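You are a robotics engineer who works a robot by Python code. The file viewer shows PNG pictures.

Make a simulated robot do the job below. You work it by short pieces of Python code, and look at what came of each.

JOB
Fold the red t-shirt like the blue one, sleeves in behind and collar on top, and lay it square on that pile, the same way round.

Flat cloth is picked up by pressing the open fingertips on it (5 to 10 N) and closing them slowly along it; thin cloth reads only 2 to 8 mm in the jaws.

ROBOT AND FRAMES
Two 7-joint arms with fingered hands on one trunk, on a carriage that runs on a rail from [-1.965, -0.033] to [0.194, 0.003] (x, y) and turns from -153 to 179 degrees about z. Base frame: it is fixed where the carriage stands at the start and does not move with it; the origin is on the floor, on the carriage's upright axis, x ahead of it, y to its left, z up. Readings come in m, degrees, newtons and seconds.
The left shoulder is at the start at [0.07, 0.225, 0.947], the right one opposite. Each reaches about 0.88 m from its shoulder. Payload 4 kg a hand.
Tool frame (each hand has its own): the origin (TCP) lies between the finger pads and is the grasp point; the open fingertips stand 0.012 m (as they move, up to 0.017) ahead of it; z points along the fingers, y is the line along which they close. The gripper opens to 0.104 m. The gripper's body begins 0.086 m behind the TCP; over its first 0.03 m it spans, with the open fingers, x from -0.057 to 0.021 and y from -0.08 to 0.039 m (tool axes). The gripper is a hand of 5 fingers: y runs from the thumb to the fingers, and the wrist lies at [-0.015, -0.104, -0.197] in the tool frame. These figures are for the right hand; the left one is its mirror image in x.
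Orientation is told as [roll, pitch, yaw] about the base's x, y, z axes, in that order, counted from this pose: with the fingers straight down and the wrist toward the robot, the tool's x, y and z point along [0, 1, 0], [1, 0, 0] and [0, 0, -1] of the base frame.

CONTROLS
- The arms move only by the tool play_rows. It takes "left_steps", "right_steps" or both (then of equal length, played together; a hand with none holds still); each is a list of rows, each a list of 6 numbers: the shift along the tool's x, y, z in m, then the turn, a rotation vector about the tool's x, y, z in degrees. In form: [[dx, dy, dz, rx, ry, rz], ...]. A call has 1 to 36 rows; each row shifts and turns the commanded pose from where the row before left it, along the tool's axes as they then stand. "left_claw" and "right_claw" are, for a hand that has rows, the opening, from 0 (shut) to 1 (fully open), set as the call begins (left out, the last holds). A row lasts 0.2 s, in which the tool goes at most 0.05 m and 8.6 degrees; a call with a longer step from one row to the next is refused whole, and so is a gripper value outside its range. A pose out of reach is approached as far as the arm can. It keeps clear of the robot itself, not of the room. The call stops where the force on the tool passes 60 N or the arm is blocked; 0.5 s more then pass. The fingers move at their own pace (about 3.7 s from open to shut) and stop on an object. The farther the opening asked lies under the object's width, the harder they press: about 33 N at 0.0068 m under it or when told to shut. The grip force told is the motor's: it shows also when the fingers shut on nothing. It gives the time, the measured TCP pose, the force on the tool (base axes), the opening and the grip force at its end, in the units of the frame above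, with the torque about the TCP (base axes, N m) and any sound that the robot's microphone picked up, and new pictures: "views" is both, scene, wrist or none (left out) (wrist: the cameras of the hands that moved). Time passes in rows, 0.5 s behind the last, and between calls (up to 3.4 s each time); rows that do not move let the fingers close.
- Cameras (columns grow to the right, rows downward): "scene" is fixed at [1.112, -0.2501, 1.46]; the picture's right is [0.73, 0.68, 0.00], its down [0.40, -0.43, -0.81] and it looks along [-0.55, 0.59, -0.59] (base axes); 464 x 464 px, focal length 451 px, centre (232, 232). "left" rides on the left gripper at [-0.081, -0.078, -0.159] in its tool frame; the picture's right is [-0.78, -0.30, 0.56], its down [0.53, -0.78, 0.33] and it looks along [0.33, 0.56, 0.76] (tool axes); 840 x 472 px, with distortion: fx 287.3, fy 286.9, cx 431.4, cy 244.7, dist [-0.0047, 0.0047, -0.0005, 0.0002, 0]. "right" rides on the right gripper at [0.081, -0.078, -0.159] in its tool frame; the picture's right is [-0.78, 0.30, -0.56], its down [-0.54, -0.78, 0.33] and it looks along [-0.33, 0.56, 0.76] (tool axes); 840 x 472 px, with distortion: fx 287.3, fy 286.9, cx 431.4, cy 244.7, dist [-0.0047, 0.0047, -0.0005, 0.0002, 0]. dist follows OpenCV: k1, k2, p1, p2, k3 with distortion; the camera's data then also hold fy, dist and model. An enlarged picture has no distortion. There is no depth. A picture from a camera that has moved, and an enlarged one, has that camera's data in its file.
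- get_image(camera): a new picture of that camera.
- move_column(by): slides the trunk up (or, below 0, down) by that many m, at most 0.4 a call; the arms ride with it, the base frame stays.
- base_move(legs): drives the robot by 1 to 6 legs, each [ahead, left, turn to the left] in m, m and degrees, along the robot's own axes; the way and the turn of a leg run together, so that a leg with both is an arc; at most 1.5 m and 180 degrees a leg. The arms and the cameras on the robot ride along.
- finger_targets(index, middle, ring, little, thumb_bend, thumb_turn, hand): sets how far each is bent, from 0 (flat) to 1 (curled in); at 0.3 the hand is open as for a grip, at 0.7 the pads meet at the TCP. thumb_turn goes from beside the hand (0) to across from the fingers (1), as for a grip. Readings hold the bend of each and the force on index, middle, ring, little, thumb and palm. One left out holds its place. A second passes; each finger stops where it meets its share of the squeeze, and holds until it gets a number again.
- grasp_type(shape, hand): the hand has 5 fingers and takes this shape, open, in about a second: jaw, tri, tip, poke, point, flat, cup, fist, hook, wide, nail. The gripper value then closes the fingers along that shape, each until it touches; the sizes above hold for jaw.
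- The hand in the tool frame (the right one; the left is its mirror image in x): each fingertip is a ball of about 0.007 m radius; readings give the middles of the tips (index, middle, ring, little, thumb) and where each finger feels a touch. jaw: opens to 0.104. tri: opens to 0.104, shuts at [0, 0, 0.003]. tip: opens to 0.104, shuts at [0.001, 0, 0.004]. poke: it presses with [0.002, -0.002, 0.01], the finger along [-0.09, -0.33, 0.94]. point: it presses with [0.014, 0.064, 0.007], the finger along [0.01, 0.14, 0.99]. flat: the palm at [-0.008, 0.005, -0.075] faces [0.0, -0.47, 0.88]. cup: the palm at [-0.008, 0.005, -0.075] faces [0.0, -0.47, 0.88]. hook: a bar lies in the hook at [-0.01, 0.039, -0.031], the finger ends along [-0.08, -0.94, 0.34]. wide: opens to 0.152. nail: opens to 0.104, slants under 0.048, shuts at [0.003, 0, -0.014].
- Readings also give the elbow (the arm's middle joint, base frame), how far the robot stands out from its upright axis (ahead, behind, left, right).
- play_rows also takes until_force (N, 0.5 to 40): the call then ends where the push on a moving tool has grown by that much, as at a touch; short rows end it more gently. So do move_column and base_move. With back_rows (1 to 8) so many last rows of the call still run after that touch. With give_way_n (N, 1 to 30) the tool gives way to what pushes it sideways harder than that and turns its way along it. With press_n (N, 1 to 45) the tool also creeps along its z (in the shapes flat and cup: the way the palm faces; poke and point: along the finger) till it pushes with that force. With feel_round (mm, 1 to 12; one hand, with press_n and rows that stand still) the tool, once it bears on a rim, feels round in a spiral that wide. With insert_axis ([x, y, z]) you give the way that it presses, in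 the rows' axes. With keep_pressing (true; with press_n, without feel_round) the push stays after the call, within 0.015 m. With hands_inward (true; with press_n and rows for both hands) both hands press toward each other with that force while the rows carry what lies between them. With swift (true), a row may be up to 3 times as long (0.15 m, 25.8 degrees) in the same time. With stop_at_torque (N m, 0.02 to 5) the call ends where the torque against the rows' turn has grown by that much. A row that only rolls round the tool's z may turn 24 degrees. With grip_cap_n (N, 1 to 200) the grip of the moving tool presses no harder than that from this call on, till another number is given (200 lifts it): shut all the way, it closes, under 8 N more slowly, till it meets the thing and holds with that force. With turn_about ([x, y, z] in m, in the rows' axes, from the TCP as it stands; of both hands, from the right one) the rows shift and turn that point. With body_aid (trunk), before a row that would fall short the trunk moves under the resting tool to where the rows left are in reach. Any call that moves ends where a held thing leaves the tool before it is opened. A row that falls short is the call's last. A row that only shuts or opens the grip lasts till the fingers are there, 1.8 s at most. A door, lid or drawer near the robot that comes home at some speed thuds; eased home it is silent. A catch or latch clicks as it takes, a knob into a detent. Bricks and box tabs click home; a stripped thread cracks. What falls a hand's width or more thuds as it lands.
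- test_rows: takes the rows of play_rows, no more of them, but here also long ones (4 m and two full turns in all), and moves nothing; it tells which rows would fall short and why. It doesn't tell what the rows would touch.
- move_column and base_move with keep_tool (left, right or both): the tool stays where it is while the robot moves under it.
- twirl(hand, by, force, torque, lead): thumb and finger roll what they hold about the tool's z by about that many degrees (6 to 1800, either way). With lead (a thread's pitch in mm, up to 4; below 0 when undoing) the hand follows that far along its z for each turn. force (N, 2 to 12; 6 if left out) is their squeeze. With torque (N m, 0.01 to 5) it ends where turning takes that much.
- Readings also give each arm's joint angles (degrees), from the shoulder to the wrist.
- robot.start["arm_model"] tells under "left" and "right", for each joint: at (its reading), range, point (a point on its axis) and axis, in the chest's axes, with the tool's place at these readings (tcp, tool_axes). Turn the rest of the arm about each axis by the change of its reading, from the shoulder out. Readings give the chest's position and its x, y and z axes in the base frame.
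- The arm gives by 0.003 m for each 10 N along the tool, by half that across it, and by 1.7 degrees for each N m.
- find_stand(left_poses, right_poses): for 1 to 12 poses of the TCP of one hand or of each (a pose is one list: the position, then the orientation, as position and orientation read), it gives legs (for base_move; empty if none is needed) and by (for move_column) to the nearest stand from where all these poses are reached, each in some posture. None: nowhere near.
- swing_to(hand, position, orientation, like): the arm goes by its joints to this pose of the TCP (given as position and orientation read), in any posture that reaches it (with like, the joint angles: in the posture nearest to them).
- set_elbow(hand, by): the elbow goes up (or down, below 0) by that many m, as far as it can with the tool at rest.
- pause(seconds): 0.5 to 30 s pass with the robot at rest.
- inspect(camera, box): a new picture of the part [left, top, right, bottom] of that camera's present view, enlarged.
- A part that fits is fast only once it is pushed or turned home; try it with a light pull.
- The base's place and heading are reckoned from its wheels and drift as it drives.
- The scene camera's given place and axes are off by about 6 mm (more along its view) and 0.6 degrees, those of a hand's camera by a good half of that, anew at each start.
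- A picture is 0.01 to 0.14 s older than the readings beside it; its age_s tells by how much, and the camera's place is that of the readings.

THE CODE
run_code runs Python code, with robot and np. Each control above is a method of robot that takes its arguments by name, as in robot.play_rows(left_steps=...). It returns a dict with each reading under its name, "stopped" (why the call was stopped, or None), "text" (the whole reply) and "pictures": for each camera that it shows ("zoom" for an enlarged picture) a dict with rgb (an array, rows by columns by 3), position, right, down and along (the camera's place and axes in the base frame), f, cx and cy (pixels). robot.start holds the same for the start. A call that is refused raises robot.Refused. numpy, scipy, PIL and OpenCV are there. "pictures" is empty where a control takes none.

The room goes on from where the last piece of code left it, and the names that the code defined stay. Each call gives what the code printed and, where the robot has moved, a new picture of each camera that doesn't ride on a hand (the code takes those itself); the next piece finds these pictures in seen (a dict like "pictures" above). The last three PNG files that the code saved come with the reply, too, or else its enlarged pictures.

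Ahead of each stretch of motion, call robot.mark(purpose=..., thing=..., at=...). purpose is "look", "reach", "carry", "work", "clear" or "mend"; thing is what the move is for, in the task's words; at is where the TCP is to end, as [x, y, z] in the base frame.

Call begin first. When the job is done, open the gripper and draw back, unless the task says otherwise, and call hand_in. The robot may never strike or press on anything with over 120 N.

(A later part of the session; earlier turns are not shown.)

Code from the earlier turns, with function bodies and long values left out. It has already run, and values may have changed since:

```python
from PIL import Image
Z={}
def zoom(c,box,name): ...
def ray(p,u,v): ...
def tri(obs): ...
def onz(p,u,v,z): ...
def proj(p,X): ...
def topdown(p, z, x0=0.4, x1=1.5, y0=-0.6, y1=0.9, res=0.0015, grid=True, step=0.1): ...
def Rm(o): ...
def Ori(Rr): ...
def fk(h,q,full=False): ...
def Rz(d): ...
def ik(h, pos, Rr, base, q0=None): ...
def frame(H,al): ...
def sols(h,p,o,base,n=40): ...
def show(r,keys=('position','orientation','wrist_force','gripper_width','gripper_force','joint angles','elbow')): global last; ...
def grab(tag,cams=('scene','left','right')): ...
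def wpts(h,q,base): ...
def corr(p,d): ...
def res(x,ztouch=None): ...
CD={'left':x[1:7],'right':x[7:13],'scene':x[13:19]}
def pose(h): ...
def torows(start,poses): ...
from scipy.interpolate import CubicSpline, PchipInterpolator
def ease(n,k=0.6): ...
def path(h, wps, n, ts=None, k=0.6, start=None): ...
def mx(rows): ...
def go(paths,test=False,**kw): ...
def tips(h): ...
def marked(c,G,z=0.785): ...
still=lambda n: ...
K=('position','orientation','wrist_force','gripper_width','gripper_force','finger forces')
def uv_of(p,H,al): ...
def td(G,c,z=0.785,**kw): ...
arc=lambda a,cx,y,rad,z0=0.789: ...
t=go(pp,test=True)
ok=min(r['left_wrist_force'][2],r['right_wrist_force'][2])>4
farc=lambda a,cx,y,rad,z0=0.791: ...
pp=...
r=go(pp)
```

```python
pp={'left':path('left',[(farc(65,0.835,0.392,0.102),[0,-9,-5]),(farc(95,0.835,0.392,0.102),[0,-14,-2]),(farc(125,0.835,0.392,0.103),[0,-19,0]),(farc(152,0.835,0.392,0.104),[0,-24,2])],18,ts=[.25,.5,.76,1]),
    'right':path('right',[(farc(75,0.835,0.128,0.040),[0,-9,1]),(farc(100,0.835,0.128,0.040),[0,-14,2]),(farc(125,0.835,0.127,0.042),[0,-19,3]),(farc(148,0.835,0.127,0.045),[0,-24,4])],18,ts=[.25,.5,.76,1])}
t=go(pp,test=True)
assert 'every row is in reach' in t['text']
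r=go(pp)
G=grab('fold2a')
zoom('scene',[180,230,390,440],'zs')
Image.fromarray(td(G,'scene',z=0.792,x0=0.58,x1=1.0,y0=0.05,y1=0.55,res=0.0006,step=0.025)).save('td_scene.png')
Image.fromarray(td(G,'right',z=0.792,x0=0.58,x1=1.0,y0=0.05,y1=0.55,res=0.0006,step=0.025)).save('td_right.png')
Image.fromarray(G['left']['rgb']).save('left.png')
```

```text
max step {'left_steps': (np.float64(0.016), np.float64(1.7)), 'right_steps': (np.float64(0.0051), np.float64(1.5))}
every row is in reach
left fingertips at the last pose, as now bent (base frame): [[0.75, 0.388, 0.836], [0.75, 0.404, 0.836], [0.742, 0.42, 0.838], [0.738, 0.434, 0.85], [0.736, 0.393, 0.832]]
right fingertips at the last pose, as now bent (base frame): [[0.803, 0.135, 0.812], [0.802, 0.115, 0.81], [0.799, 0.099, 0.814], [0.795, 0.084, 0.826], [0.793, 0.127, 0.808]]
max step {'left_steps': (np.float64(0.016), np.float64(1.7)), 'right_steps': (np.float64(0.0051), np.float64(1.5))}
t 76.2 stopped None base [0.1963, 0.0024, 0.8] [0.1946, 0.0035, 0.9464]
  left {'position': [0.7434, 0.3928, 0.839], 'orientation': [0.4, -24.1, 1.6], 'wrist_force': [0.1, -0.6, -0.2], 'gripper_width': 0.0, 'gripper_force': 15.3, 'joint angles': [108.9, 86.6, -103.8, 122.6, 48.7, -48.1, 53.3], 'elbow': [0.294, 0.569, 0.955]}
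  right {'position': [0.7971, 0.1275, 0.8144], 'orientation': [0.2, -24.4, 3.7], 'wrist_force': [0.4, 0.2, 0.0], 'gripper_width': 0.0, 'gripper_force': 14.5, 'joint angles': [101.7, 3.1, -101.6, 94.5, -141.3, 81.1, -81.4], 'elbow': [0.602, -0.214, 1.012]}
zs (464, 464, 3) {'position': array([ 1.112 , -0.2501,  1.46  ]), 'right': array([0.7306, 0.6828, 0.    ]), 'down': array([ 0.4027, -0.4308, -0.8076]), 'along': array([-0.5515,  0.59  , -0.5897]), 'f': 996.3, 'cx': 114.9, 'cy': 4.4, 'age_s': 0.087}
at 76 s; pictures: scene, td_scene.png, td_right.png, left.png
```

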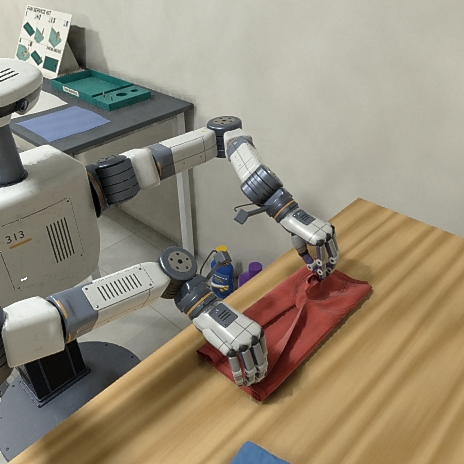

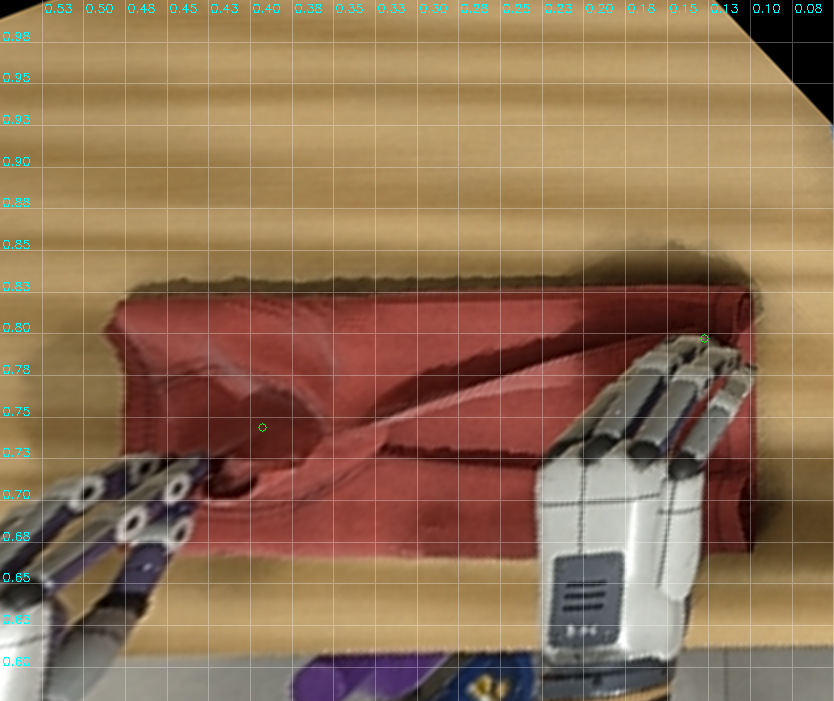

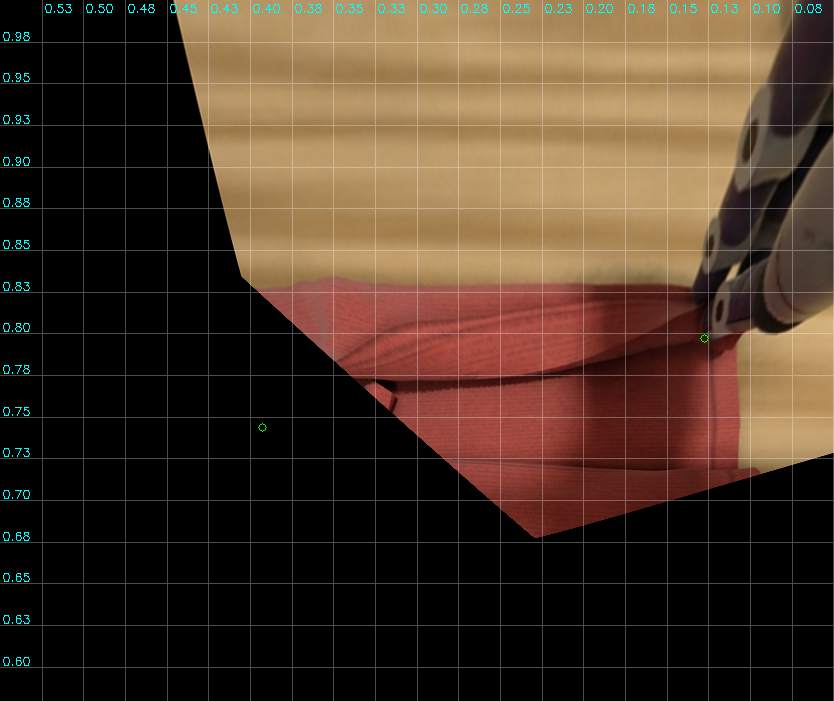

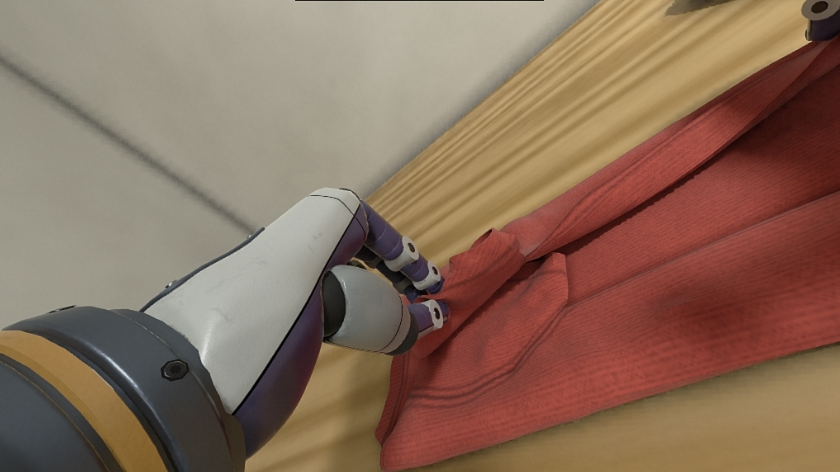

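```python
pp={'left':path('left',[([0.739,0.392,0.816],[0,-27,2])],5),
    'right':path('right',[([0.795,0.127,0.808],[0,-27,4])],5)}
r=go(pp)
robot.mark(purpose='clear',thing='let go of the far side of the red t-shirt',at=[0.72,0.392,0.82])
pp={'left':path('left',[([0.722,0.392,0.822],[0,-12,2])],7),
    'right':path('right',[([0.778,0.126,0.812],[0,-12,4])],7)}
r=go(pp,left_claw=0.29,right_claw=0.29)
G=grab('fold2b')
zoom('scene',[180,230,390,440],'zs');zoom('left',[330,170,650,410],'zl');zoom('right',[220,150,540,390],'zr')
```

```text
max step {'left_steps': (np.float64(0.0062), np.float64(0.8)), 'right_steps': (np.float64(0.0018), np.float64(0.7))}
t 77.7 stopped None base [0.1963, 0.0024, 0.8] [0.1945, 0.0036, 0.9464]
  left {'position': [0.7388, 0.3913, 0.8159], 'orientation': [-0.1, -27.1, 2.2], 'wrist_force': [0.0, -0.1, 0.2], 'gripper_width': 0.0, 'gripper_force': 15.3, 'joint angles': [105.0, 88.5, -105.8, 125.1, 37.6, -44.1, 61.6], 'elbow': [0.284, 0.57, 0.948]}
  right {'position': [0.7953, 0.1269, 0.8075], 'orientation': [0.0, -26.7, 3.7], 'wrist_force': [0.3, 0.4, 0.0], 'gripper_width': 0.0, 'gripper_force': 14.7, 'joint angles': [101.2, 2.9, -103.2, 95.9, -144.6, 82.1, -78.8], 'elbow': [0.603, -0.212, 1.008]}
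max step {'left_steps': (np.float64(0.0034), np.float64(2.9)), 'right_steps': (np.float64(0.0034), np.float64(2.8))}
t 79.4 stopped None base [0.1963, 0.0024, 0.8] [0.1946, 0.0036, 0.9464]
  left {'position': [0.722, 0.3924, 0.8215], 'orientation': [-0.1, -12.3, 2.2], 'wrist_force': [-0.2, -0.2, 0.3], 'gripper_width': 0.0272, 'gripper_force': 0.1, 'joint angles': [108.9, 84.8, -101.4, 120.4, 62.5, -57.2, 45.3], 'elbow': [0.304, 0.567, 0.959]}
  right {'position': [0.7774, 0.1258, 0.8118], 'orientation': [0.0, -12.2, 4.2], 'wrist_force': [0.1, 0.1, -0.4], 'gripper_width': 0.0314, 'gripper_force': 0.0, 'joint angles': [102.0, 3.7, -97.1, 91.7, -127.7, 80.7, -89.4], 'elbow': [0.602, -0.217, 1.015]}
zs (464, 464, 3) {'position': array([ 1.112 , -0.2501,  1.46  ]), 'right': array([0.7306, 0.6828, 0.    ]), 'down': array([ 0.4027, -0.4308, -0.8076]), 'along': array([-0.5515,  0.59  , -0.5897]), 'f': 996.3, 'cx': 114.9, 'cy': 4.4, 'age_s': 0.092}
zl (475, 840, 3) {'position': array([0.6153, 0.3075, 0.9598]), 'right': array([-0.1395, -0.7837, -0.6053]), 'down': array([-0.7072,  0.5068, -0.4931]), 'along': array([ 0.6931,  0.3593, -0.6249]), 'f': 566.4, 'cx': 304.5, 'cy': 147.4, 'age_s': 0.095}
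zr (475, 840, 3) {'position': array([0.662 , 0.1981, 0.9493]), 'right': array([ 0.2289, -0.7608,  0.6072]), 'down': array([-0.647 , -0.585 , -0.4891]), 'along': array([ 0.7273, -0.2809, -0.6261]), 'f': 566.4, 'cx': 521.5, 'cy': 186.9, 'age_s': 0.103}
at 79 s; pictures: scene, zs.png, zl.png, zr.png
```

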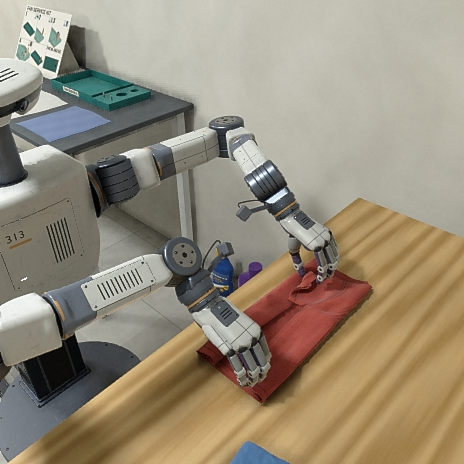

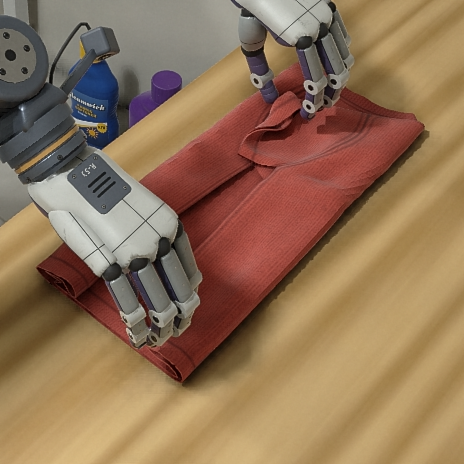

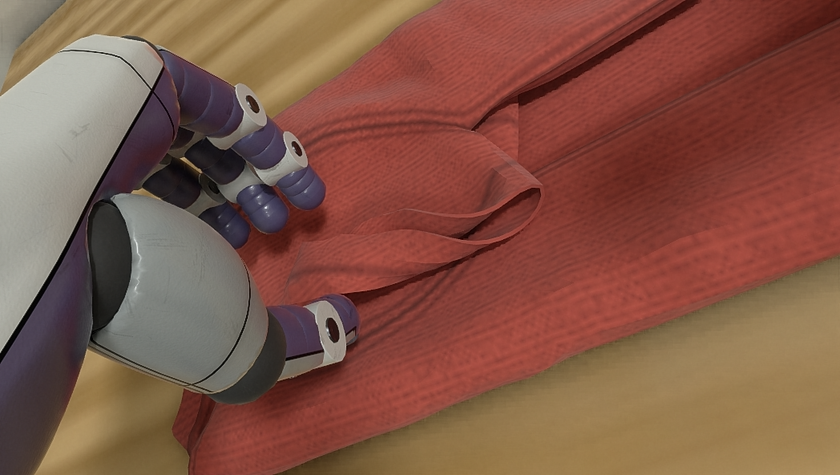

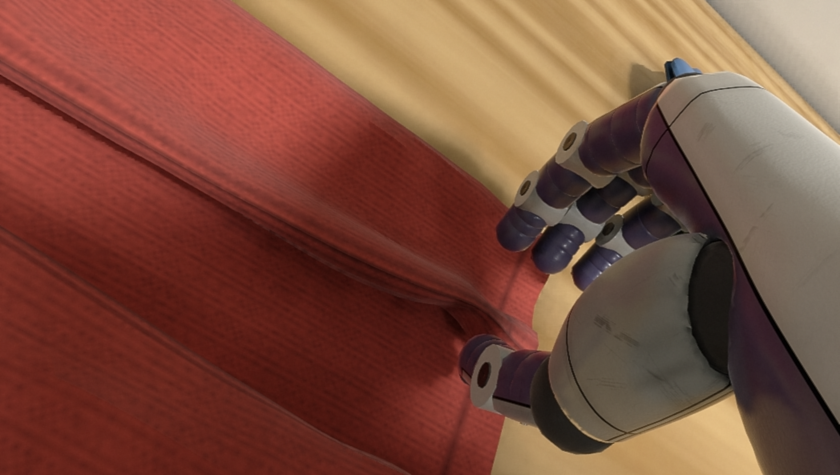

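```python
robot.mark(purpose='work',thing='smooth the sleeve of the red t-shirt',at=[0.66,0.38,0.85])
pp={'left':path('left',[([0.712,0.380,0.817],[0,-3,4]),([0.660,0.374,0.815],[0,0,5]),([0.655,0.385,0.86],[0,0,3])],14,ts=[0.2,0.68,1]),
    'right':path('right',[([0.768,0.124,0.809],[0,-3,3]),([0.735,0.122,0.808],[0,0,2]),([0.735,0.11,0.86],[0,0,0])],14,ts=[0.2,0.68,1])}
r=go(pp)
G=grab('strip')
zoom('scene',[180,230,390,440],'zs');zoom('left',[330,120,700,400],'zl')
Image.fromarray(td(G,'scene',z=0.792,x0=0.58,x1=0.92,y0=0.05,y1=0.55,res=0.0006,step=0.025)).save('td_scene.png')
Image.fromarray(Z['zs']['rgb']).save('zs.png');Image.fromarray(Z['zl']['rgb']).save('zl.png')
```

```text
max step {'left_steps': (np.float64(0.0131), np.float64(3.0)), 'right_steps': (np.float64(0.0138), np.float64(3.0))}
t 82.6 stopped None base [0.1963, 0.0024, 0.8] [0.1944, 0.0036, 0.9464]
  left {'position': [0.6546, 0.3848, 0.8615], 'orientation': [0.0, 0.1, 2.9], 'wrist_force': [0.1, -0.2, -0.4], 'gripper_width': 0.0272, 'gripper_force': 0.0, 'joint angles': [113.8, 85.6, -92.9, 122.8, 79.5, -77.9, 40.0], 'elbow': [0.298, 0.568, 0.964]}
  right {'position': [0.7348, 0.1096, 0.8609], 'orientation': [0.0, 0.1, 0.1], 'wrist_force': [0.0, 0.2, -0.5], 'gripper_width': 0.0314, 'gripper_force': 0.0, 'joint angles': [106.4, 4.9, -89.5, 90.6, -110.5, 89.5, -93.5], 'elbow': [0.595, -0.224, 1.043]}
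zs (464, 464, 3) {'position': array([ 1.112 , -0.2501,  1.46  ]), 'right': array([0.7306, 0.6828, 0.    ]), 'down': array([ 0.4027, -0.4308, -0.8076]), 'along': array([-0.5515,  0.59  , -0.5897]), 'f': 996.3, 'cx': 114.9, 'cy': 4.4, 'age_s': 0.086}
zl (475, 840, 3) {'position': array([0.5813, 0.3   , 1.0203]), 'right': array([-0.2568, -0.7908, -0.5556]), 'down': array([-0.8034,  0.4943, -0.3322]), 'along': array([ 0.5373,  0.361 , -0.7622]), 'f': 485.5, 'cx': 278.8, 'cy': 211.0, 'age_s': 0.089}
at 83 s; pictures: scene, td_scene.png, zs.png, zl.png
```

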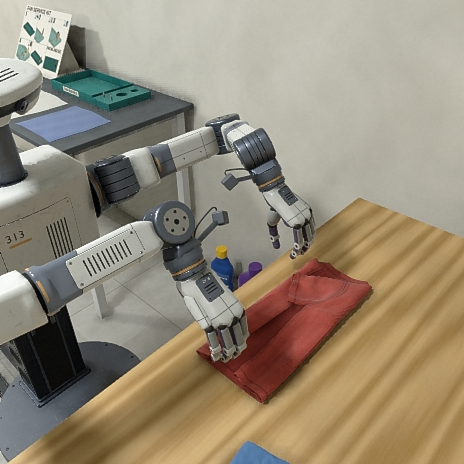

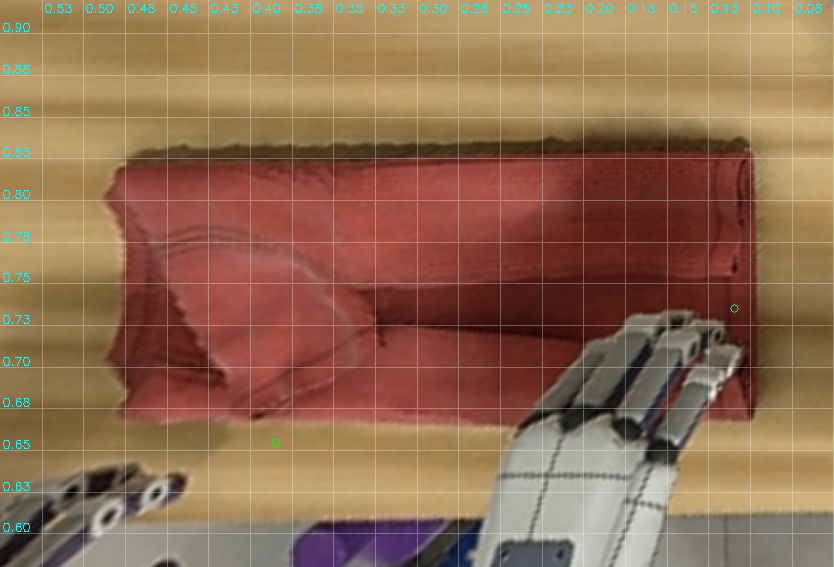

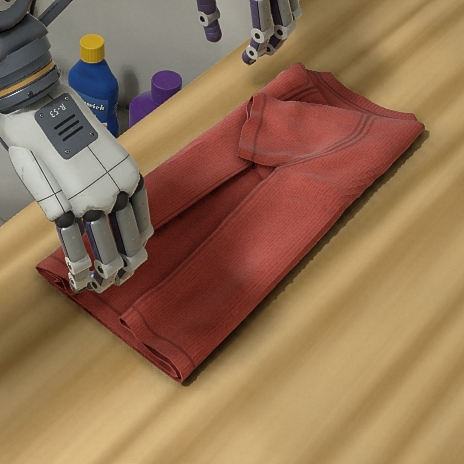

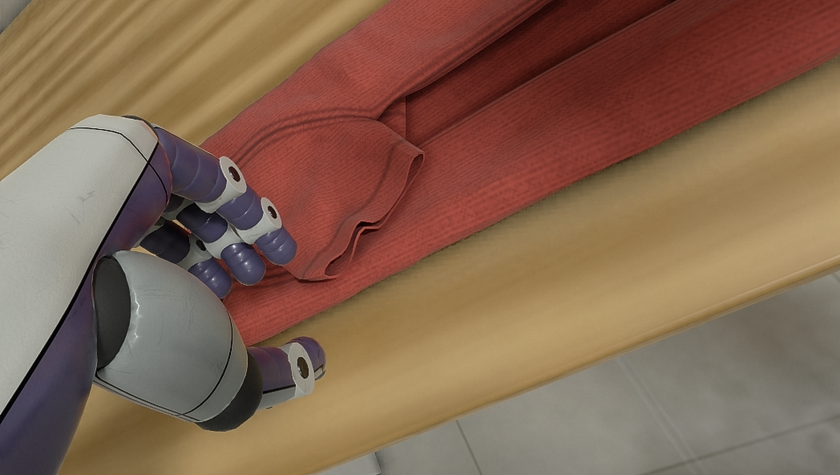

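```python
def tst(Ls,Rs,n=4):
    def seg(h,W):
        out=[];st=(np.array(last[h+'_position'],float),np.array(last[h+'_orientation'],float))
        for w in W:
            out+=path(h,[w],n,k=0,start=st);st=(np.array(w[0],float),np.array(w[1],float))
        return torows(pose(h),out)
    t=robot.test_rows(left_steps=seg('left',Ls),right_steps=seg('right',Rs))['text']
    return '\n'.join(l for l in t.split('\n') if 'fingertips' not in l)
for yr,yl in [(25,-25),(15,-35),(10,-45),(5,-55),(15,-50)]:
    print('==',yr,yl)
    print(tst([([0.85,0.25,0.83],[0,0,yl]),([0.97,0.062,0.80],[0,0,yl]),([0.82,0.062,0.97],[0,0,yl]),([0.68,0.062,0.81],[0,0,yl])],
              [([0.85,-0.1,0.83],[0,0,yr]),([0.97,-0.062,0.80],[0,0,yr]),([0.82,-0.062,0.97],[0,0,yr]),([0.68,-0.062,0.81],[0,0,yr])]))
```

```text
== 25 -25
every row is in reach
== 15 -35
every row is in reach
== 10 -45
every row is in reach
== 5 -55
left hand would fall short: row 8 (row 8: joint 4 at its end (1 is at the shoulder); short by 0.01 m and 0.0 degrees; the last pose is in reach with the trunk moved by 0.05 m; with body_aid the robot looks for a place from which the rows are in reach)
== 15 -50
every row is in reach
at 83 s; pictures: scene
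```

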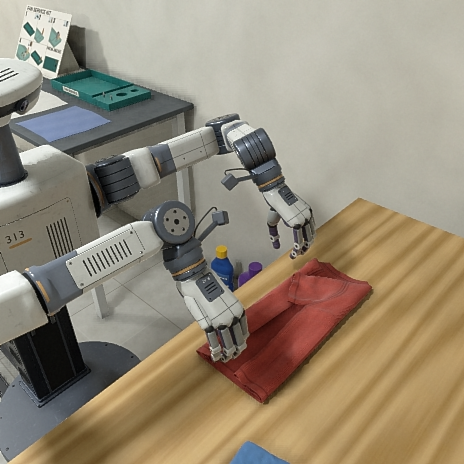

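```python
for yr,yl,s_ in [(0,0,0.062),(0,0,0.09),(10,-10,0.062),(18,-18,0.062),(0,0,0.01)]:
    print('==',yr,yl,s_)
    print(tst([([0.85,0.25,0.83],[0,0,yl]),([0.85,s_,0.80],[0,0,yl])],[([0.85,-0.2,0.83],[0,0,yr]),([0.85,-s_,0.80],[0,0,yr])]))
zoom('scene',[130,180,240,290],'zs')
pc=corr(Z['zs'],CD['scene']);print(proj(pc,G['right']['position']),proj(pc,G['right']['position']+np.array([0,0,0.02])))
zoom('scene',[210,120,320,230],'zs2')
pc=corr(Z['zs2'],CD['scene']);print(proj(pc,G['left']['position']),proj(pc,G['left']['position']+np.array([0,0,0.02])))
```

```text
== 0 0 0.062
every row is in reach
== 0 0 0.09
every row is in reach
== 10 -10 0.062
every row is in reach
== 18 -18 0.062
every row is in reach
== 0 0 0.01
left hand would fall short: row 8 (row 8: the arm would meet the other arm; short by 0.018 m and 0.0 degrees; the last pose is in reach with the trunk moved by -0.15 m; with body_aid the robot looks for a place from which the rows are in reach)
right hand would fall short: row 8 (row 8: the arm would meet the other arm; short by 0.012 m and 0.0 degrees; another posture of the arm reaches the last pose; with body_aid the robot looks for a place from which the rows are in reach)
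zs (464, 464, 3) {'position': array([ 1.112 , -0.2501,  1.46  ]), 'right': array([0.7306, 0.6828, 0.    ]), 'down': array([ 0.4027, -0.4308, -0.8076]), 'along': array([-0.5515,  0.59  , -0.5897]), 'f': 1902.1, 'cx': 430.3, 'cy': 219.3, 'age_s': 0.086}
[390.5714822  204.21877308] [389.41484224 163.26746457]
zs2 (464, 464, 3) {'position': array([ 1.112 , -0.2501,  1.46  ]), 'right': array([0.7306, 0.6828, 0.    ]), 'down': array([ 0.4027, -0.4308, -0.8076]), 'along': array([-0.5515,  0.59  , -0.5897]), 'f': 1902.1, 'cx': 92.8, 'cy': 472.4, 'age_s': 0.086}
[103.98561209 289.71018357] [103.65418763 251.52426782]
at 83 s; pictures: scene, zs.png, zs2.png
```

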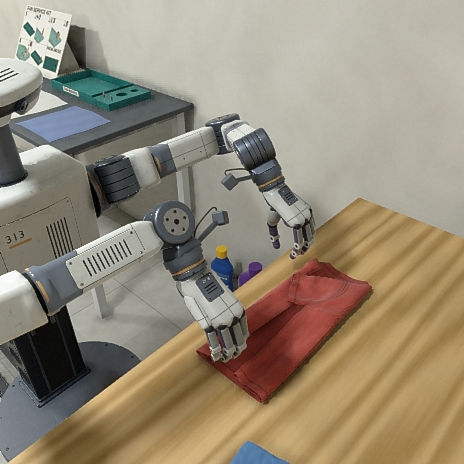

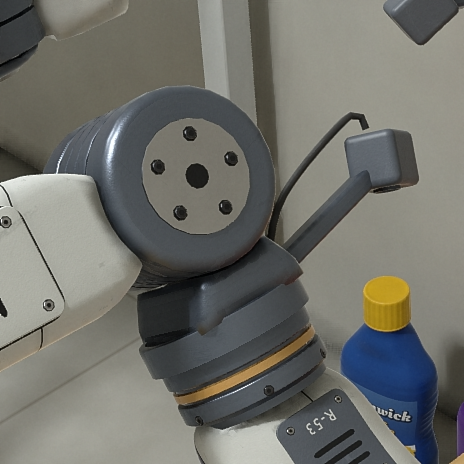

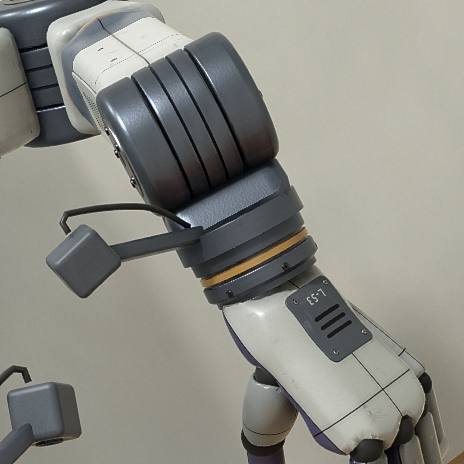

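```python
zoom('scene',[285,245,380,320],'zs')
pc=dict(Z['zs'])
Image.fromarray(td({'scene':pc},'scene',z=0.787,x0=0.65,x1=0.85,y0=0.33,y1=0.52,res=0.00025,step=0.025)).save('td_scene.png')
Image.fromarray(td(G,'right',z=0.787,x0=0.65,x1=0.87,y0=0.07,y1=0.35,res=0.0004,step=0.025)).save('td_right.png')
Image.fromarray(Z['zs']['rgb']).resize((800,800),Image.LANCZOS).save('zs.png')
```

```text
zs (464, 464, 3) {'position': array([ 1.112 , -0.2501,  1.46  ]), 'right': array([0.7306, 0.6828, 0.    ]), 'down': array([ 0.4027, -0.4308, -0.8076]), 'along': array([-0.5515,  0.59  , -0.5897]), 'f': 2202.4, 'cx': -258.9, 'cy': -14.7, 'age_s': 0.086}
at 83 s; pictures: td_scene.png, td_right.png, zs.png
```

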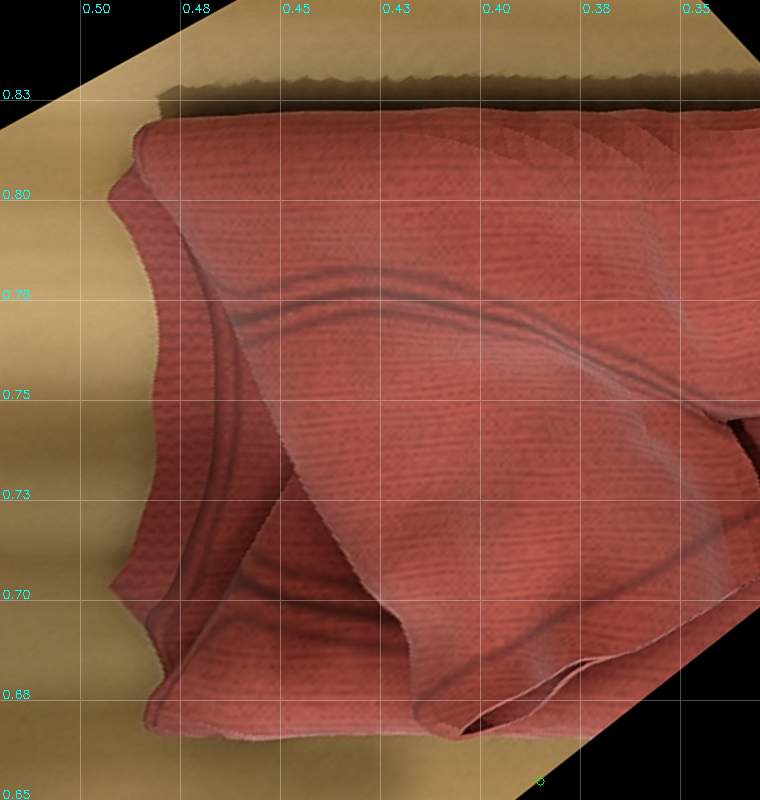

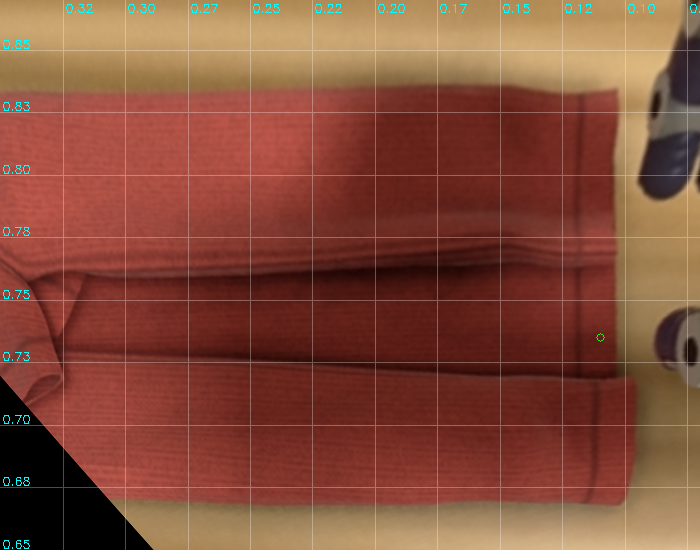

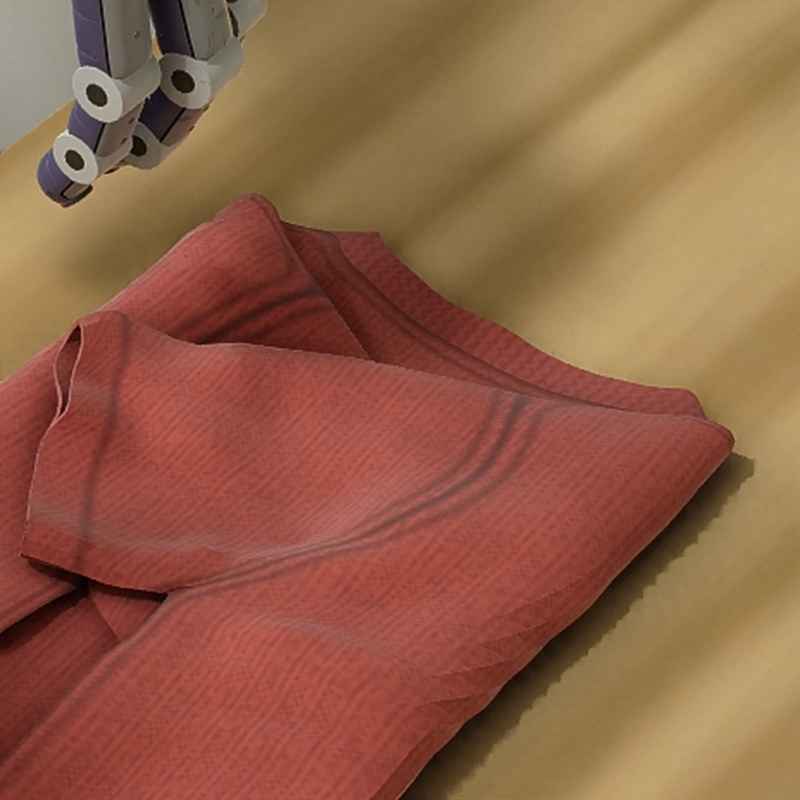

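```python
robot.mark(purpose='reach',thing='collar and hem of the red t-shirt strip',at=[0.739,0.15,0.797])
r=robot.base_move(legs=[[0,0,8]]);show(r)
C0=np.array([0.7485,0.29]);th0=90.5
aL=uv_of([0.745,0.458],C0,th0);aR=uv_of([0.739,0.150],C0,th0);print(aL,aR)
WP=[((0.775,0.285),120),((0.80,0.265),145),((0.80,0.215),170),((0.7925,0.147),193.5)]
def wpose(C,th,z=0.7945):
    F=frame(C,th);s=min(1,(th-th0)/35)
    return (F(*aL,z),[6,-3,-100+(th-th0)]),(F(*aR,z),[-6,-8*s,-60+0.88*(th-th0)])
l0,r0=wpose(C0,th0,0.798)
Ls=[(l0[0]+[0,0,0.04],l0[1]),l0]+[wpose(*w)[0] for w in WP];Rs=[(r0[0]+[0,0,0.04],r0[1]),r0]+[wpose(*w)[1] for w in WP]
print(tst(Ls,Rs,5))
def camc(h,p,o): return np.array(p)+Rm(o)@np.array([0.085*(1 if h=='right' else -1),-0.085,-0.168])
base=(0.1945,0.0036,8.8,0.9464);ql=last['left_joint angles'];qr=last['right_joint angles']
def segd(p,a,b):
    t=np.clip((p-a)@(b-a)/((b-a)@(b-a)),0,1);return np.linalg.norm(p-a-t*(b-a))
for l,r_ in zip(Ls,Rs):
    ql,e1,_,pl_=ik('left',l[0],Rm(l[1]),base,ql);qr,e2,_,pr_=ik('right',r_[0],Rm(r_[1]),base,qr)
    cl,cr=camc('left',*l),camc('right',*r_)
    print(np.round(ql),np.round(qr),round(e1,3),round(e2,3),'cam-arm',np.round([min(segd(cl,pr_[3],pr_[5]),segd(cl,pr_[5],r_[0])),min(segd(cr,pl_[3],pl_[5]),segd(cr,pl_[5],l[0])),np.linalg.norm(cl-cr)],3))
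```

```text
t 83.9 stopped None base [0.1965, 0.003, 8.9] [0.1944, 0.0039, 0.9464]
  left {'position': [0.598, 0.4453, 0.8604], 'orientation': [0.0, 0.2, 10.8], 'wrist_force': [-0.1, 0.0, -0.1], 'gripper_width': 0.0272, 'gripper_force': 0.1, 'joint angles': [113.7, 85.6, -92.9, 122.7, 79.4, -77.8, 40.0], 'elbow': [0.219, 0.577, 0.964]}
  right {'position': [0.7148, 0.184, 0.8606], 'orientation': [-0.1, 0.1, 8.1], 'wrist_force': [0.0, 0.3, -0.3], 'gripper_width': 0.0314, 'gripper_force': 0.0, 'joint angles': [106.4, 4.8, -89.5, 90.6, -110.5, 89.5, -93.5], 'elbow': [0.623, -0.1661, 1.043]}
[0.16802415 0.00203381] [-0.13991177  0.01072135]
every row is in reach
[  91.   42.  -69.   41.  116. -110. -101.] [ 111.  -15. -108.   54.  -84.  113.  -53.] 0.0 0.0 cam-arm [0.329 0.241 0.318]
[  86.   43.  -69.   43.  116. -107. -103.] [ 108.  -15. -110.   56.  -85.  110.  -50.] 0.0 0.0 cam-arm [0.329 0.241 0.318]
[ 79.  67. -68.  85. 117. -78. -64.] [ 106.  -17. -117.   47.  -98.   93.  -79.] 0.0 0.0 cam-arm [0.304 0.225 0.306]
[ 78.  74. -69. 112.  98. -60. -20.] [ 103.  -17. -118.   37. -102.   74. -103.] 0.0 0.0 cam-arm [0.296 0.224 0.308]
[ 79.  60. -68. 133.  63. -76.  41.] [ 103.   -9. -115.   42. -103.   58. -121.] 0.0 0.0 cam-arm [0.247 0.228 0.314]
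[  84.   25.  -76.  129.   51. -109.   84.] [ 103.    2. -111.   54. -100.   46. -140.] 0.0 0.0 cam-arm [0.166 0.232 0.32 ]
at 84 s; pictures: scene
```

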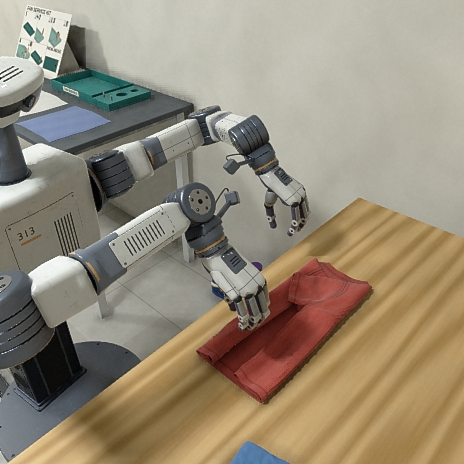

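```python
def wpose(C,th,z=0.7945):
    F=frame(C,th);s=min(1,(th-th0)/35)
    return (F(*aL,z),[6,-3,-88+0.9*(th-th0)]),(F(*aR,z),[-6,-8*s,-50+0.82*(th-th0)])
l0,r0=wpose(C0,th0,0.797)
pp={'left':path('left',[(l0[0]+[-0.01,0,0.045],[5,-2,-70]),l0],20,ts=[0.68,1],k=0.5),'right':path('right',[(r0[0]+[0,0.003,0.04],[-5,0,-40]),r0],20,ts=[0.68,1],k=0.5)}
robot.mark(purpose='reach',thing='collar and hem of the red t-shirt strip',at=list(r0[0]))
r=go(pp,left_claw=0.04,right_claw=0.04,grip_cap_n=8)
r=robot.play_rows(left_steps=still(6),right_steps=still(6),press_n=3.5);show(r,K)
print(np.round(tips('left'),4),np.round(tips('right'),4))
zoom('left',[330,170,650,410],'zl');zoom('right',[220,150,540,390],'zr')
```

```text
max step {'left_steps': (np.float64(0.0139), np.float64(7.6)), 'right_steps': (np.float64(0.0066), np.float64(4.6))}
t 88.3 stopped None base [0.1965, 0.003, 8.9] [0.1947, 0.0036, 0.946]
  left {'position': [0.745, 0.4576, 0.797], 'orientation': [5.9, -3.1, -88.0], 'wrist_force': [0.0, 0.4, 0.1], 'gripper_width': 0.0042, 'gripper_force': 0.1, 'joint angles': [92.6, 50.0, -86.2, 52.7, 128.2, -92.4, -93.1], 'elbow': [0.421, 0.518, 0.958]}
  right {'position': [0.7393, 0.1499, 0.7965], 'orientation': [-5.9, 0.2, -50.2], 'wrist_force': [-0.2, -0.1, -0.3], 'gripper_width': 0.0052, 'gripper_force': 0.2, 'joint angles': [101.8, -10.1, -98.3, 63.3, -100.7, 113.7, -55.5], 'elbow': [0.607, -0.079, 1.011]}
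t 90.0 stopped None base [0.1965, 0.003, 8.9] [0.194, 0.0034, 0.946]
  left {'position': [0.7451, 0.457, 0.7936], 'orientation': [5.9, -3.1, -87.9], 'wrist_force': [0.1, 0.2, 3.6], 'gripper_width': 0.0044, 'gripper_force': 0.1, 'finger forces': [0.1, 0.0, 0.0, 0.1, 0.0, 0.0]}
  right {'position': [0.7391, 0.1497, 0.7936], 'orientation': [-5.7, 0.1, -50.1], 'wrist_force': [0.6, 0.8, 2.6], 'gripper_width': 0.0056, 'gripper_force': 0.0, 'finger forces': [0.0, 0.1, 0.0, 0.0, 0.1, 0.0]}
[[0.7396 0.4473 0.7893]
 [0.757  0.4488 0.7919]
 [0.7723 0.4484 0.7966]
 [0.7868 0.4472 0.8105]
 [0.7449 0.4666 0.7899]] [[0.7492 0.1459 0.789 ]
 [0.7365 0.1348 0.7909]
 [0.7246 0.1247 0.7964]
 [0.7166 0.1139 0.8096]
 [0.7326 0.1568 0.7898]]
zl (475, 840, 3) {'position': array([0.6453, 0.5398, 0.9383]), 'right': array([-0.7229,  0.2342, -0.65  ]), 'down': array([ 0.5382,  0.7809, -0.3171]), 'along': array([ 0.4334, -0.5791, -0.6906]), 'f': 566.4, 'cx': 304.5, 'cy': 147.4, 'age_s': 0.109}
zr (475, 840, 3) {'position': array([0.7636, 0.2711, 0.9424]), 'right': array([-0.3596, -0.6872,  0.6311]), 'down': array([-0.9321,  0.2333, -0.277 ]), 'along': array([ 0.0432, -0.6879, -0.7245]), 'f': 566.4, 'cx': 521.5, 'cy': 186.9, 'age_s': 0.085}
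at 90 s; pictures: scene, zl.png, zr.png
```

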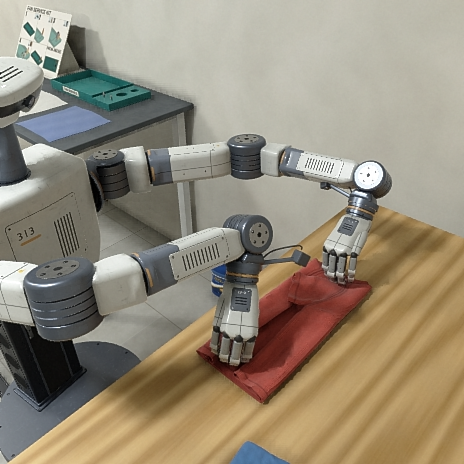

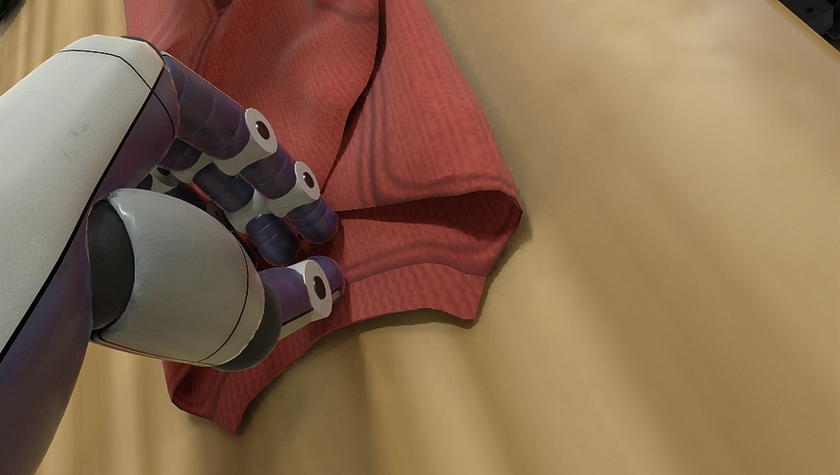

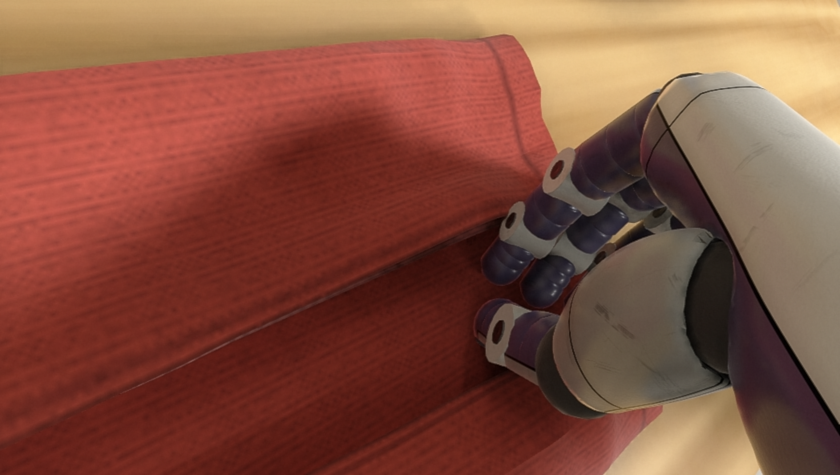

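```python
ths=np.array([th0]+[w[1] for w in WP]);Cs=np.array([C0]+[w[0] for w in WP]);Cf=PchipInterpolator(ths,Cs)
def slide(t0,t1,n):
    zl,zr=last['left_position'][2],last['right_position'][2]
    Lp=[];Rp=[]
    for s in ease(n,0.5):
        th=t0+(t1-t0)*s;l,r_=wpose(Cf(th),th)
        Lp.append((np.r_[l[0][:2],zl],Rm(l[1])));Rp.append((np.r_[r_[0][:2],zr],Rm(r_[1])))
    return {'left':Lp,'right':Rp}
robot.mark(purpose='work',thing='turn the red t-shirt strip to line up with the pile',at=[0.93,0.18,0.794])
r=go(slide(th0,120,12),press_n=4)
G=grab('turn1')
zoom('scene',[190,230,400,440],'zs');Image.fromarray(G['left']['rgb']).save('left.png');Image.fromarray(G['right']['rgb']).save('right.png')
```

```text
max step {'left_steps': (np.float64(0.0068), np.float64(2.8)), 'right_steps': (np.float64(0.0104), np.float64(2.7))}
t 92.9 stopped None base [0.1965, 0.003, 8.9] [0.1936, 0.0033, 0.946]
  left {'position': [0.6892, 0.4302, 0.7937], 'orientation': [6.6, -3.3, -61.4], 'wrist_force': [0.4, 0.5, 4.2], 'gripper_width': 0.0056, 'gripper_force': 0.1, 'joint angles': [91.7, 70.4, -85.8, 89.8, 119.5, -66.5, -57.5], 'elbow': [0.312, 0.567, 0.951]}
  right {'position': [0.8339, 0.1582, 0.7946], 'orientation': [-6.2, -6.6, -25.9], 'wrist_force': [-1.6, -0.5, 4.8], 'gripper_width': 0.004, 'gripper_force': 0.1, 'joint angles': [102.3, -10.6, -105.5, 55.1, -112.1, 94.9, -83.3], 'elbow': [0.606, -0.077, 1.011]}
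zs (464, 464, 3) {'position': array([ 1.112 , -0.2501,  1.46  ]), 'right': array([0.7306, 0.6828, 0.    ]), 'down': array([ 0.4027, -0.4308, -0.8076]), 'along': array([-0.5515,  0.59  , -0.5897]), 'f': 996.3, 'cx': 92.8, 'cy': 4.4, 'age_s': 0.101}
at 93 s; pictures: scene, zs.png, left.png, right.png
```

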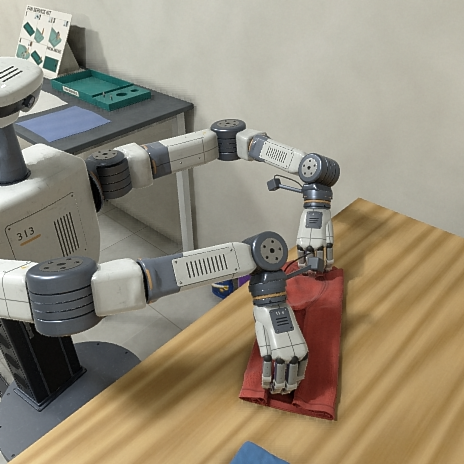

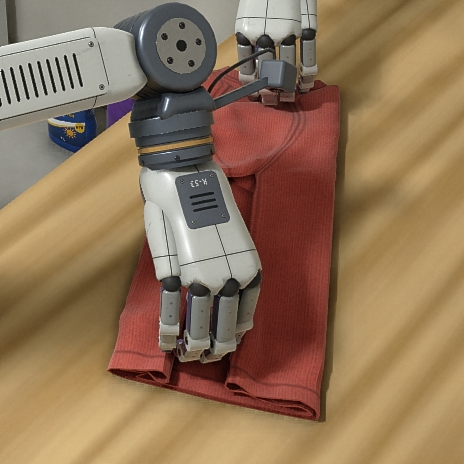

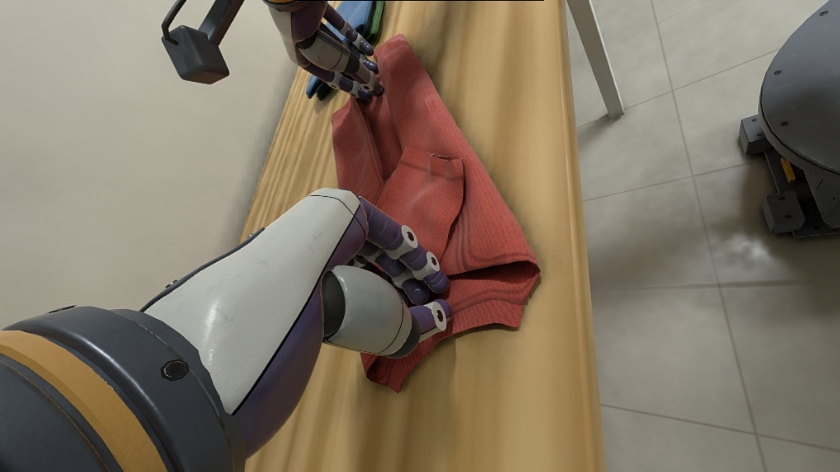

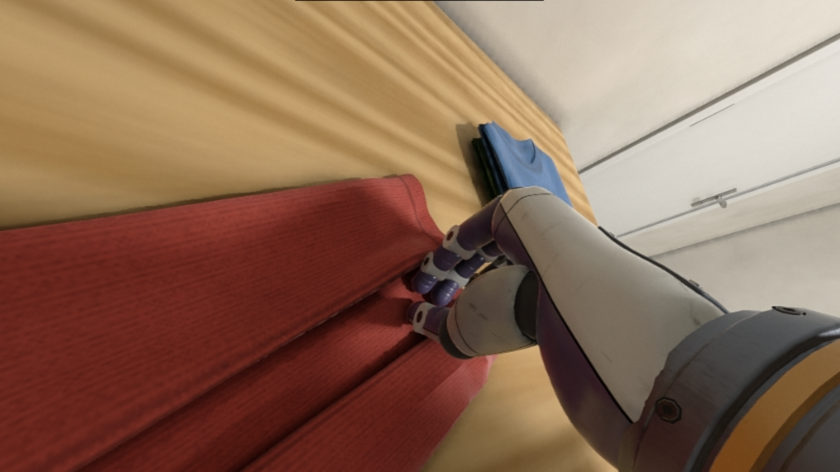

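```python
r=go(slide(120,193.5,28),press_n=4)
G=grab('turn2')
Image.fromarray(td(G,'scene',z=0.79,x0=0.53,x1=1.08,y0=-0.1,y1=0.4,res=0.0007,step=0.025)).save('td_scene.png');Image.fromarray(G['left']['rgb']).save('left.png');Image.fromarray(G['right']['rgb']).save('right.png')
```

```text
max step {'left_steps': (np.float64(0.0173), np.float64(3.0)), 'right_steps': (np.float64(0.0086), np.float64(2.8))}
t 99.0 stopped None base [0.1965, 0.003, 8.9] [0.1937, 0.0039, 0.946]
  left {'position': [0.6296, 0.1067, 0.7928], 'orientation': [6.0, -3.0, 4.4], 'wrist_force': [0.6, 1.6, 6.2], 'gripper_width': 0.0012, 'gripper_force': 0.9, 'joint angles': [95.0, 25.5, -86.9, 128.2, 57.5, -101.2, 92.0], 'elbow': [0.519, 0.412, 0.975]}
  right {'position': [0.9319, 0.171, 0.7948], 'orientation': [-6.1, -8.2, 34.8], 'wrist_force': [0.8, 0.5, 4.5], 'gripper_width': 0.004, 'gripper_force': 0.1, 'joint angles': [97.2, 3.9, -99.1, 53.4, -106.8, 49.4, -147.8], 'elbow': [0.633, -0.159, 0.986]}
at 99 s; pictures: scene, td_scene.png, left.png, right.png
```

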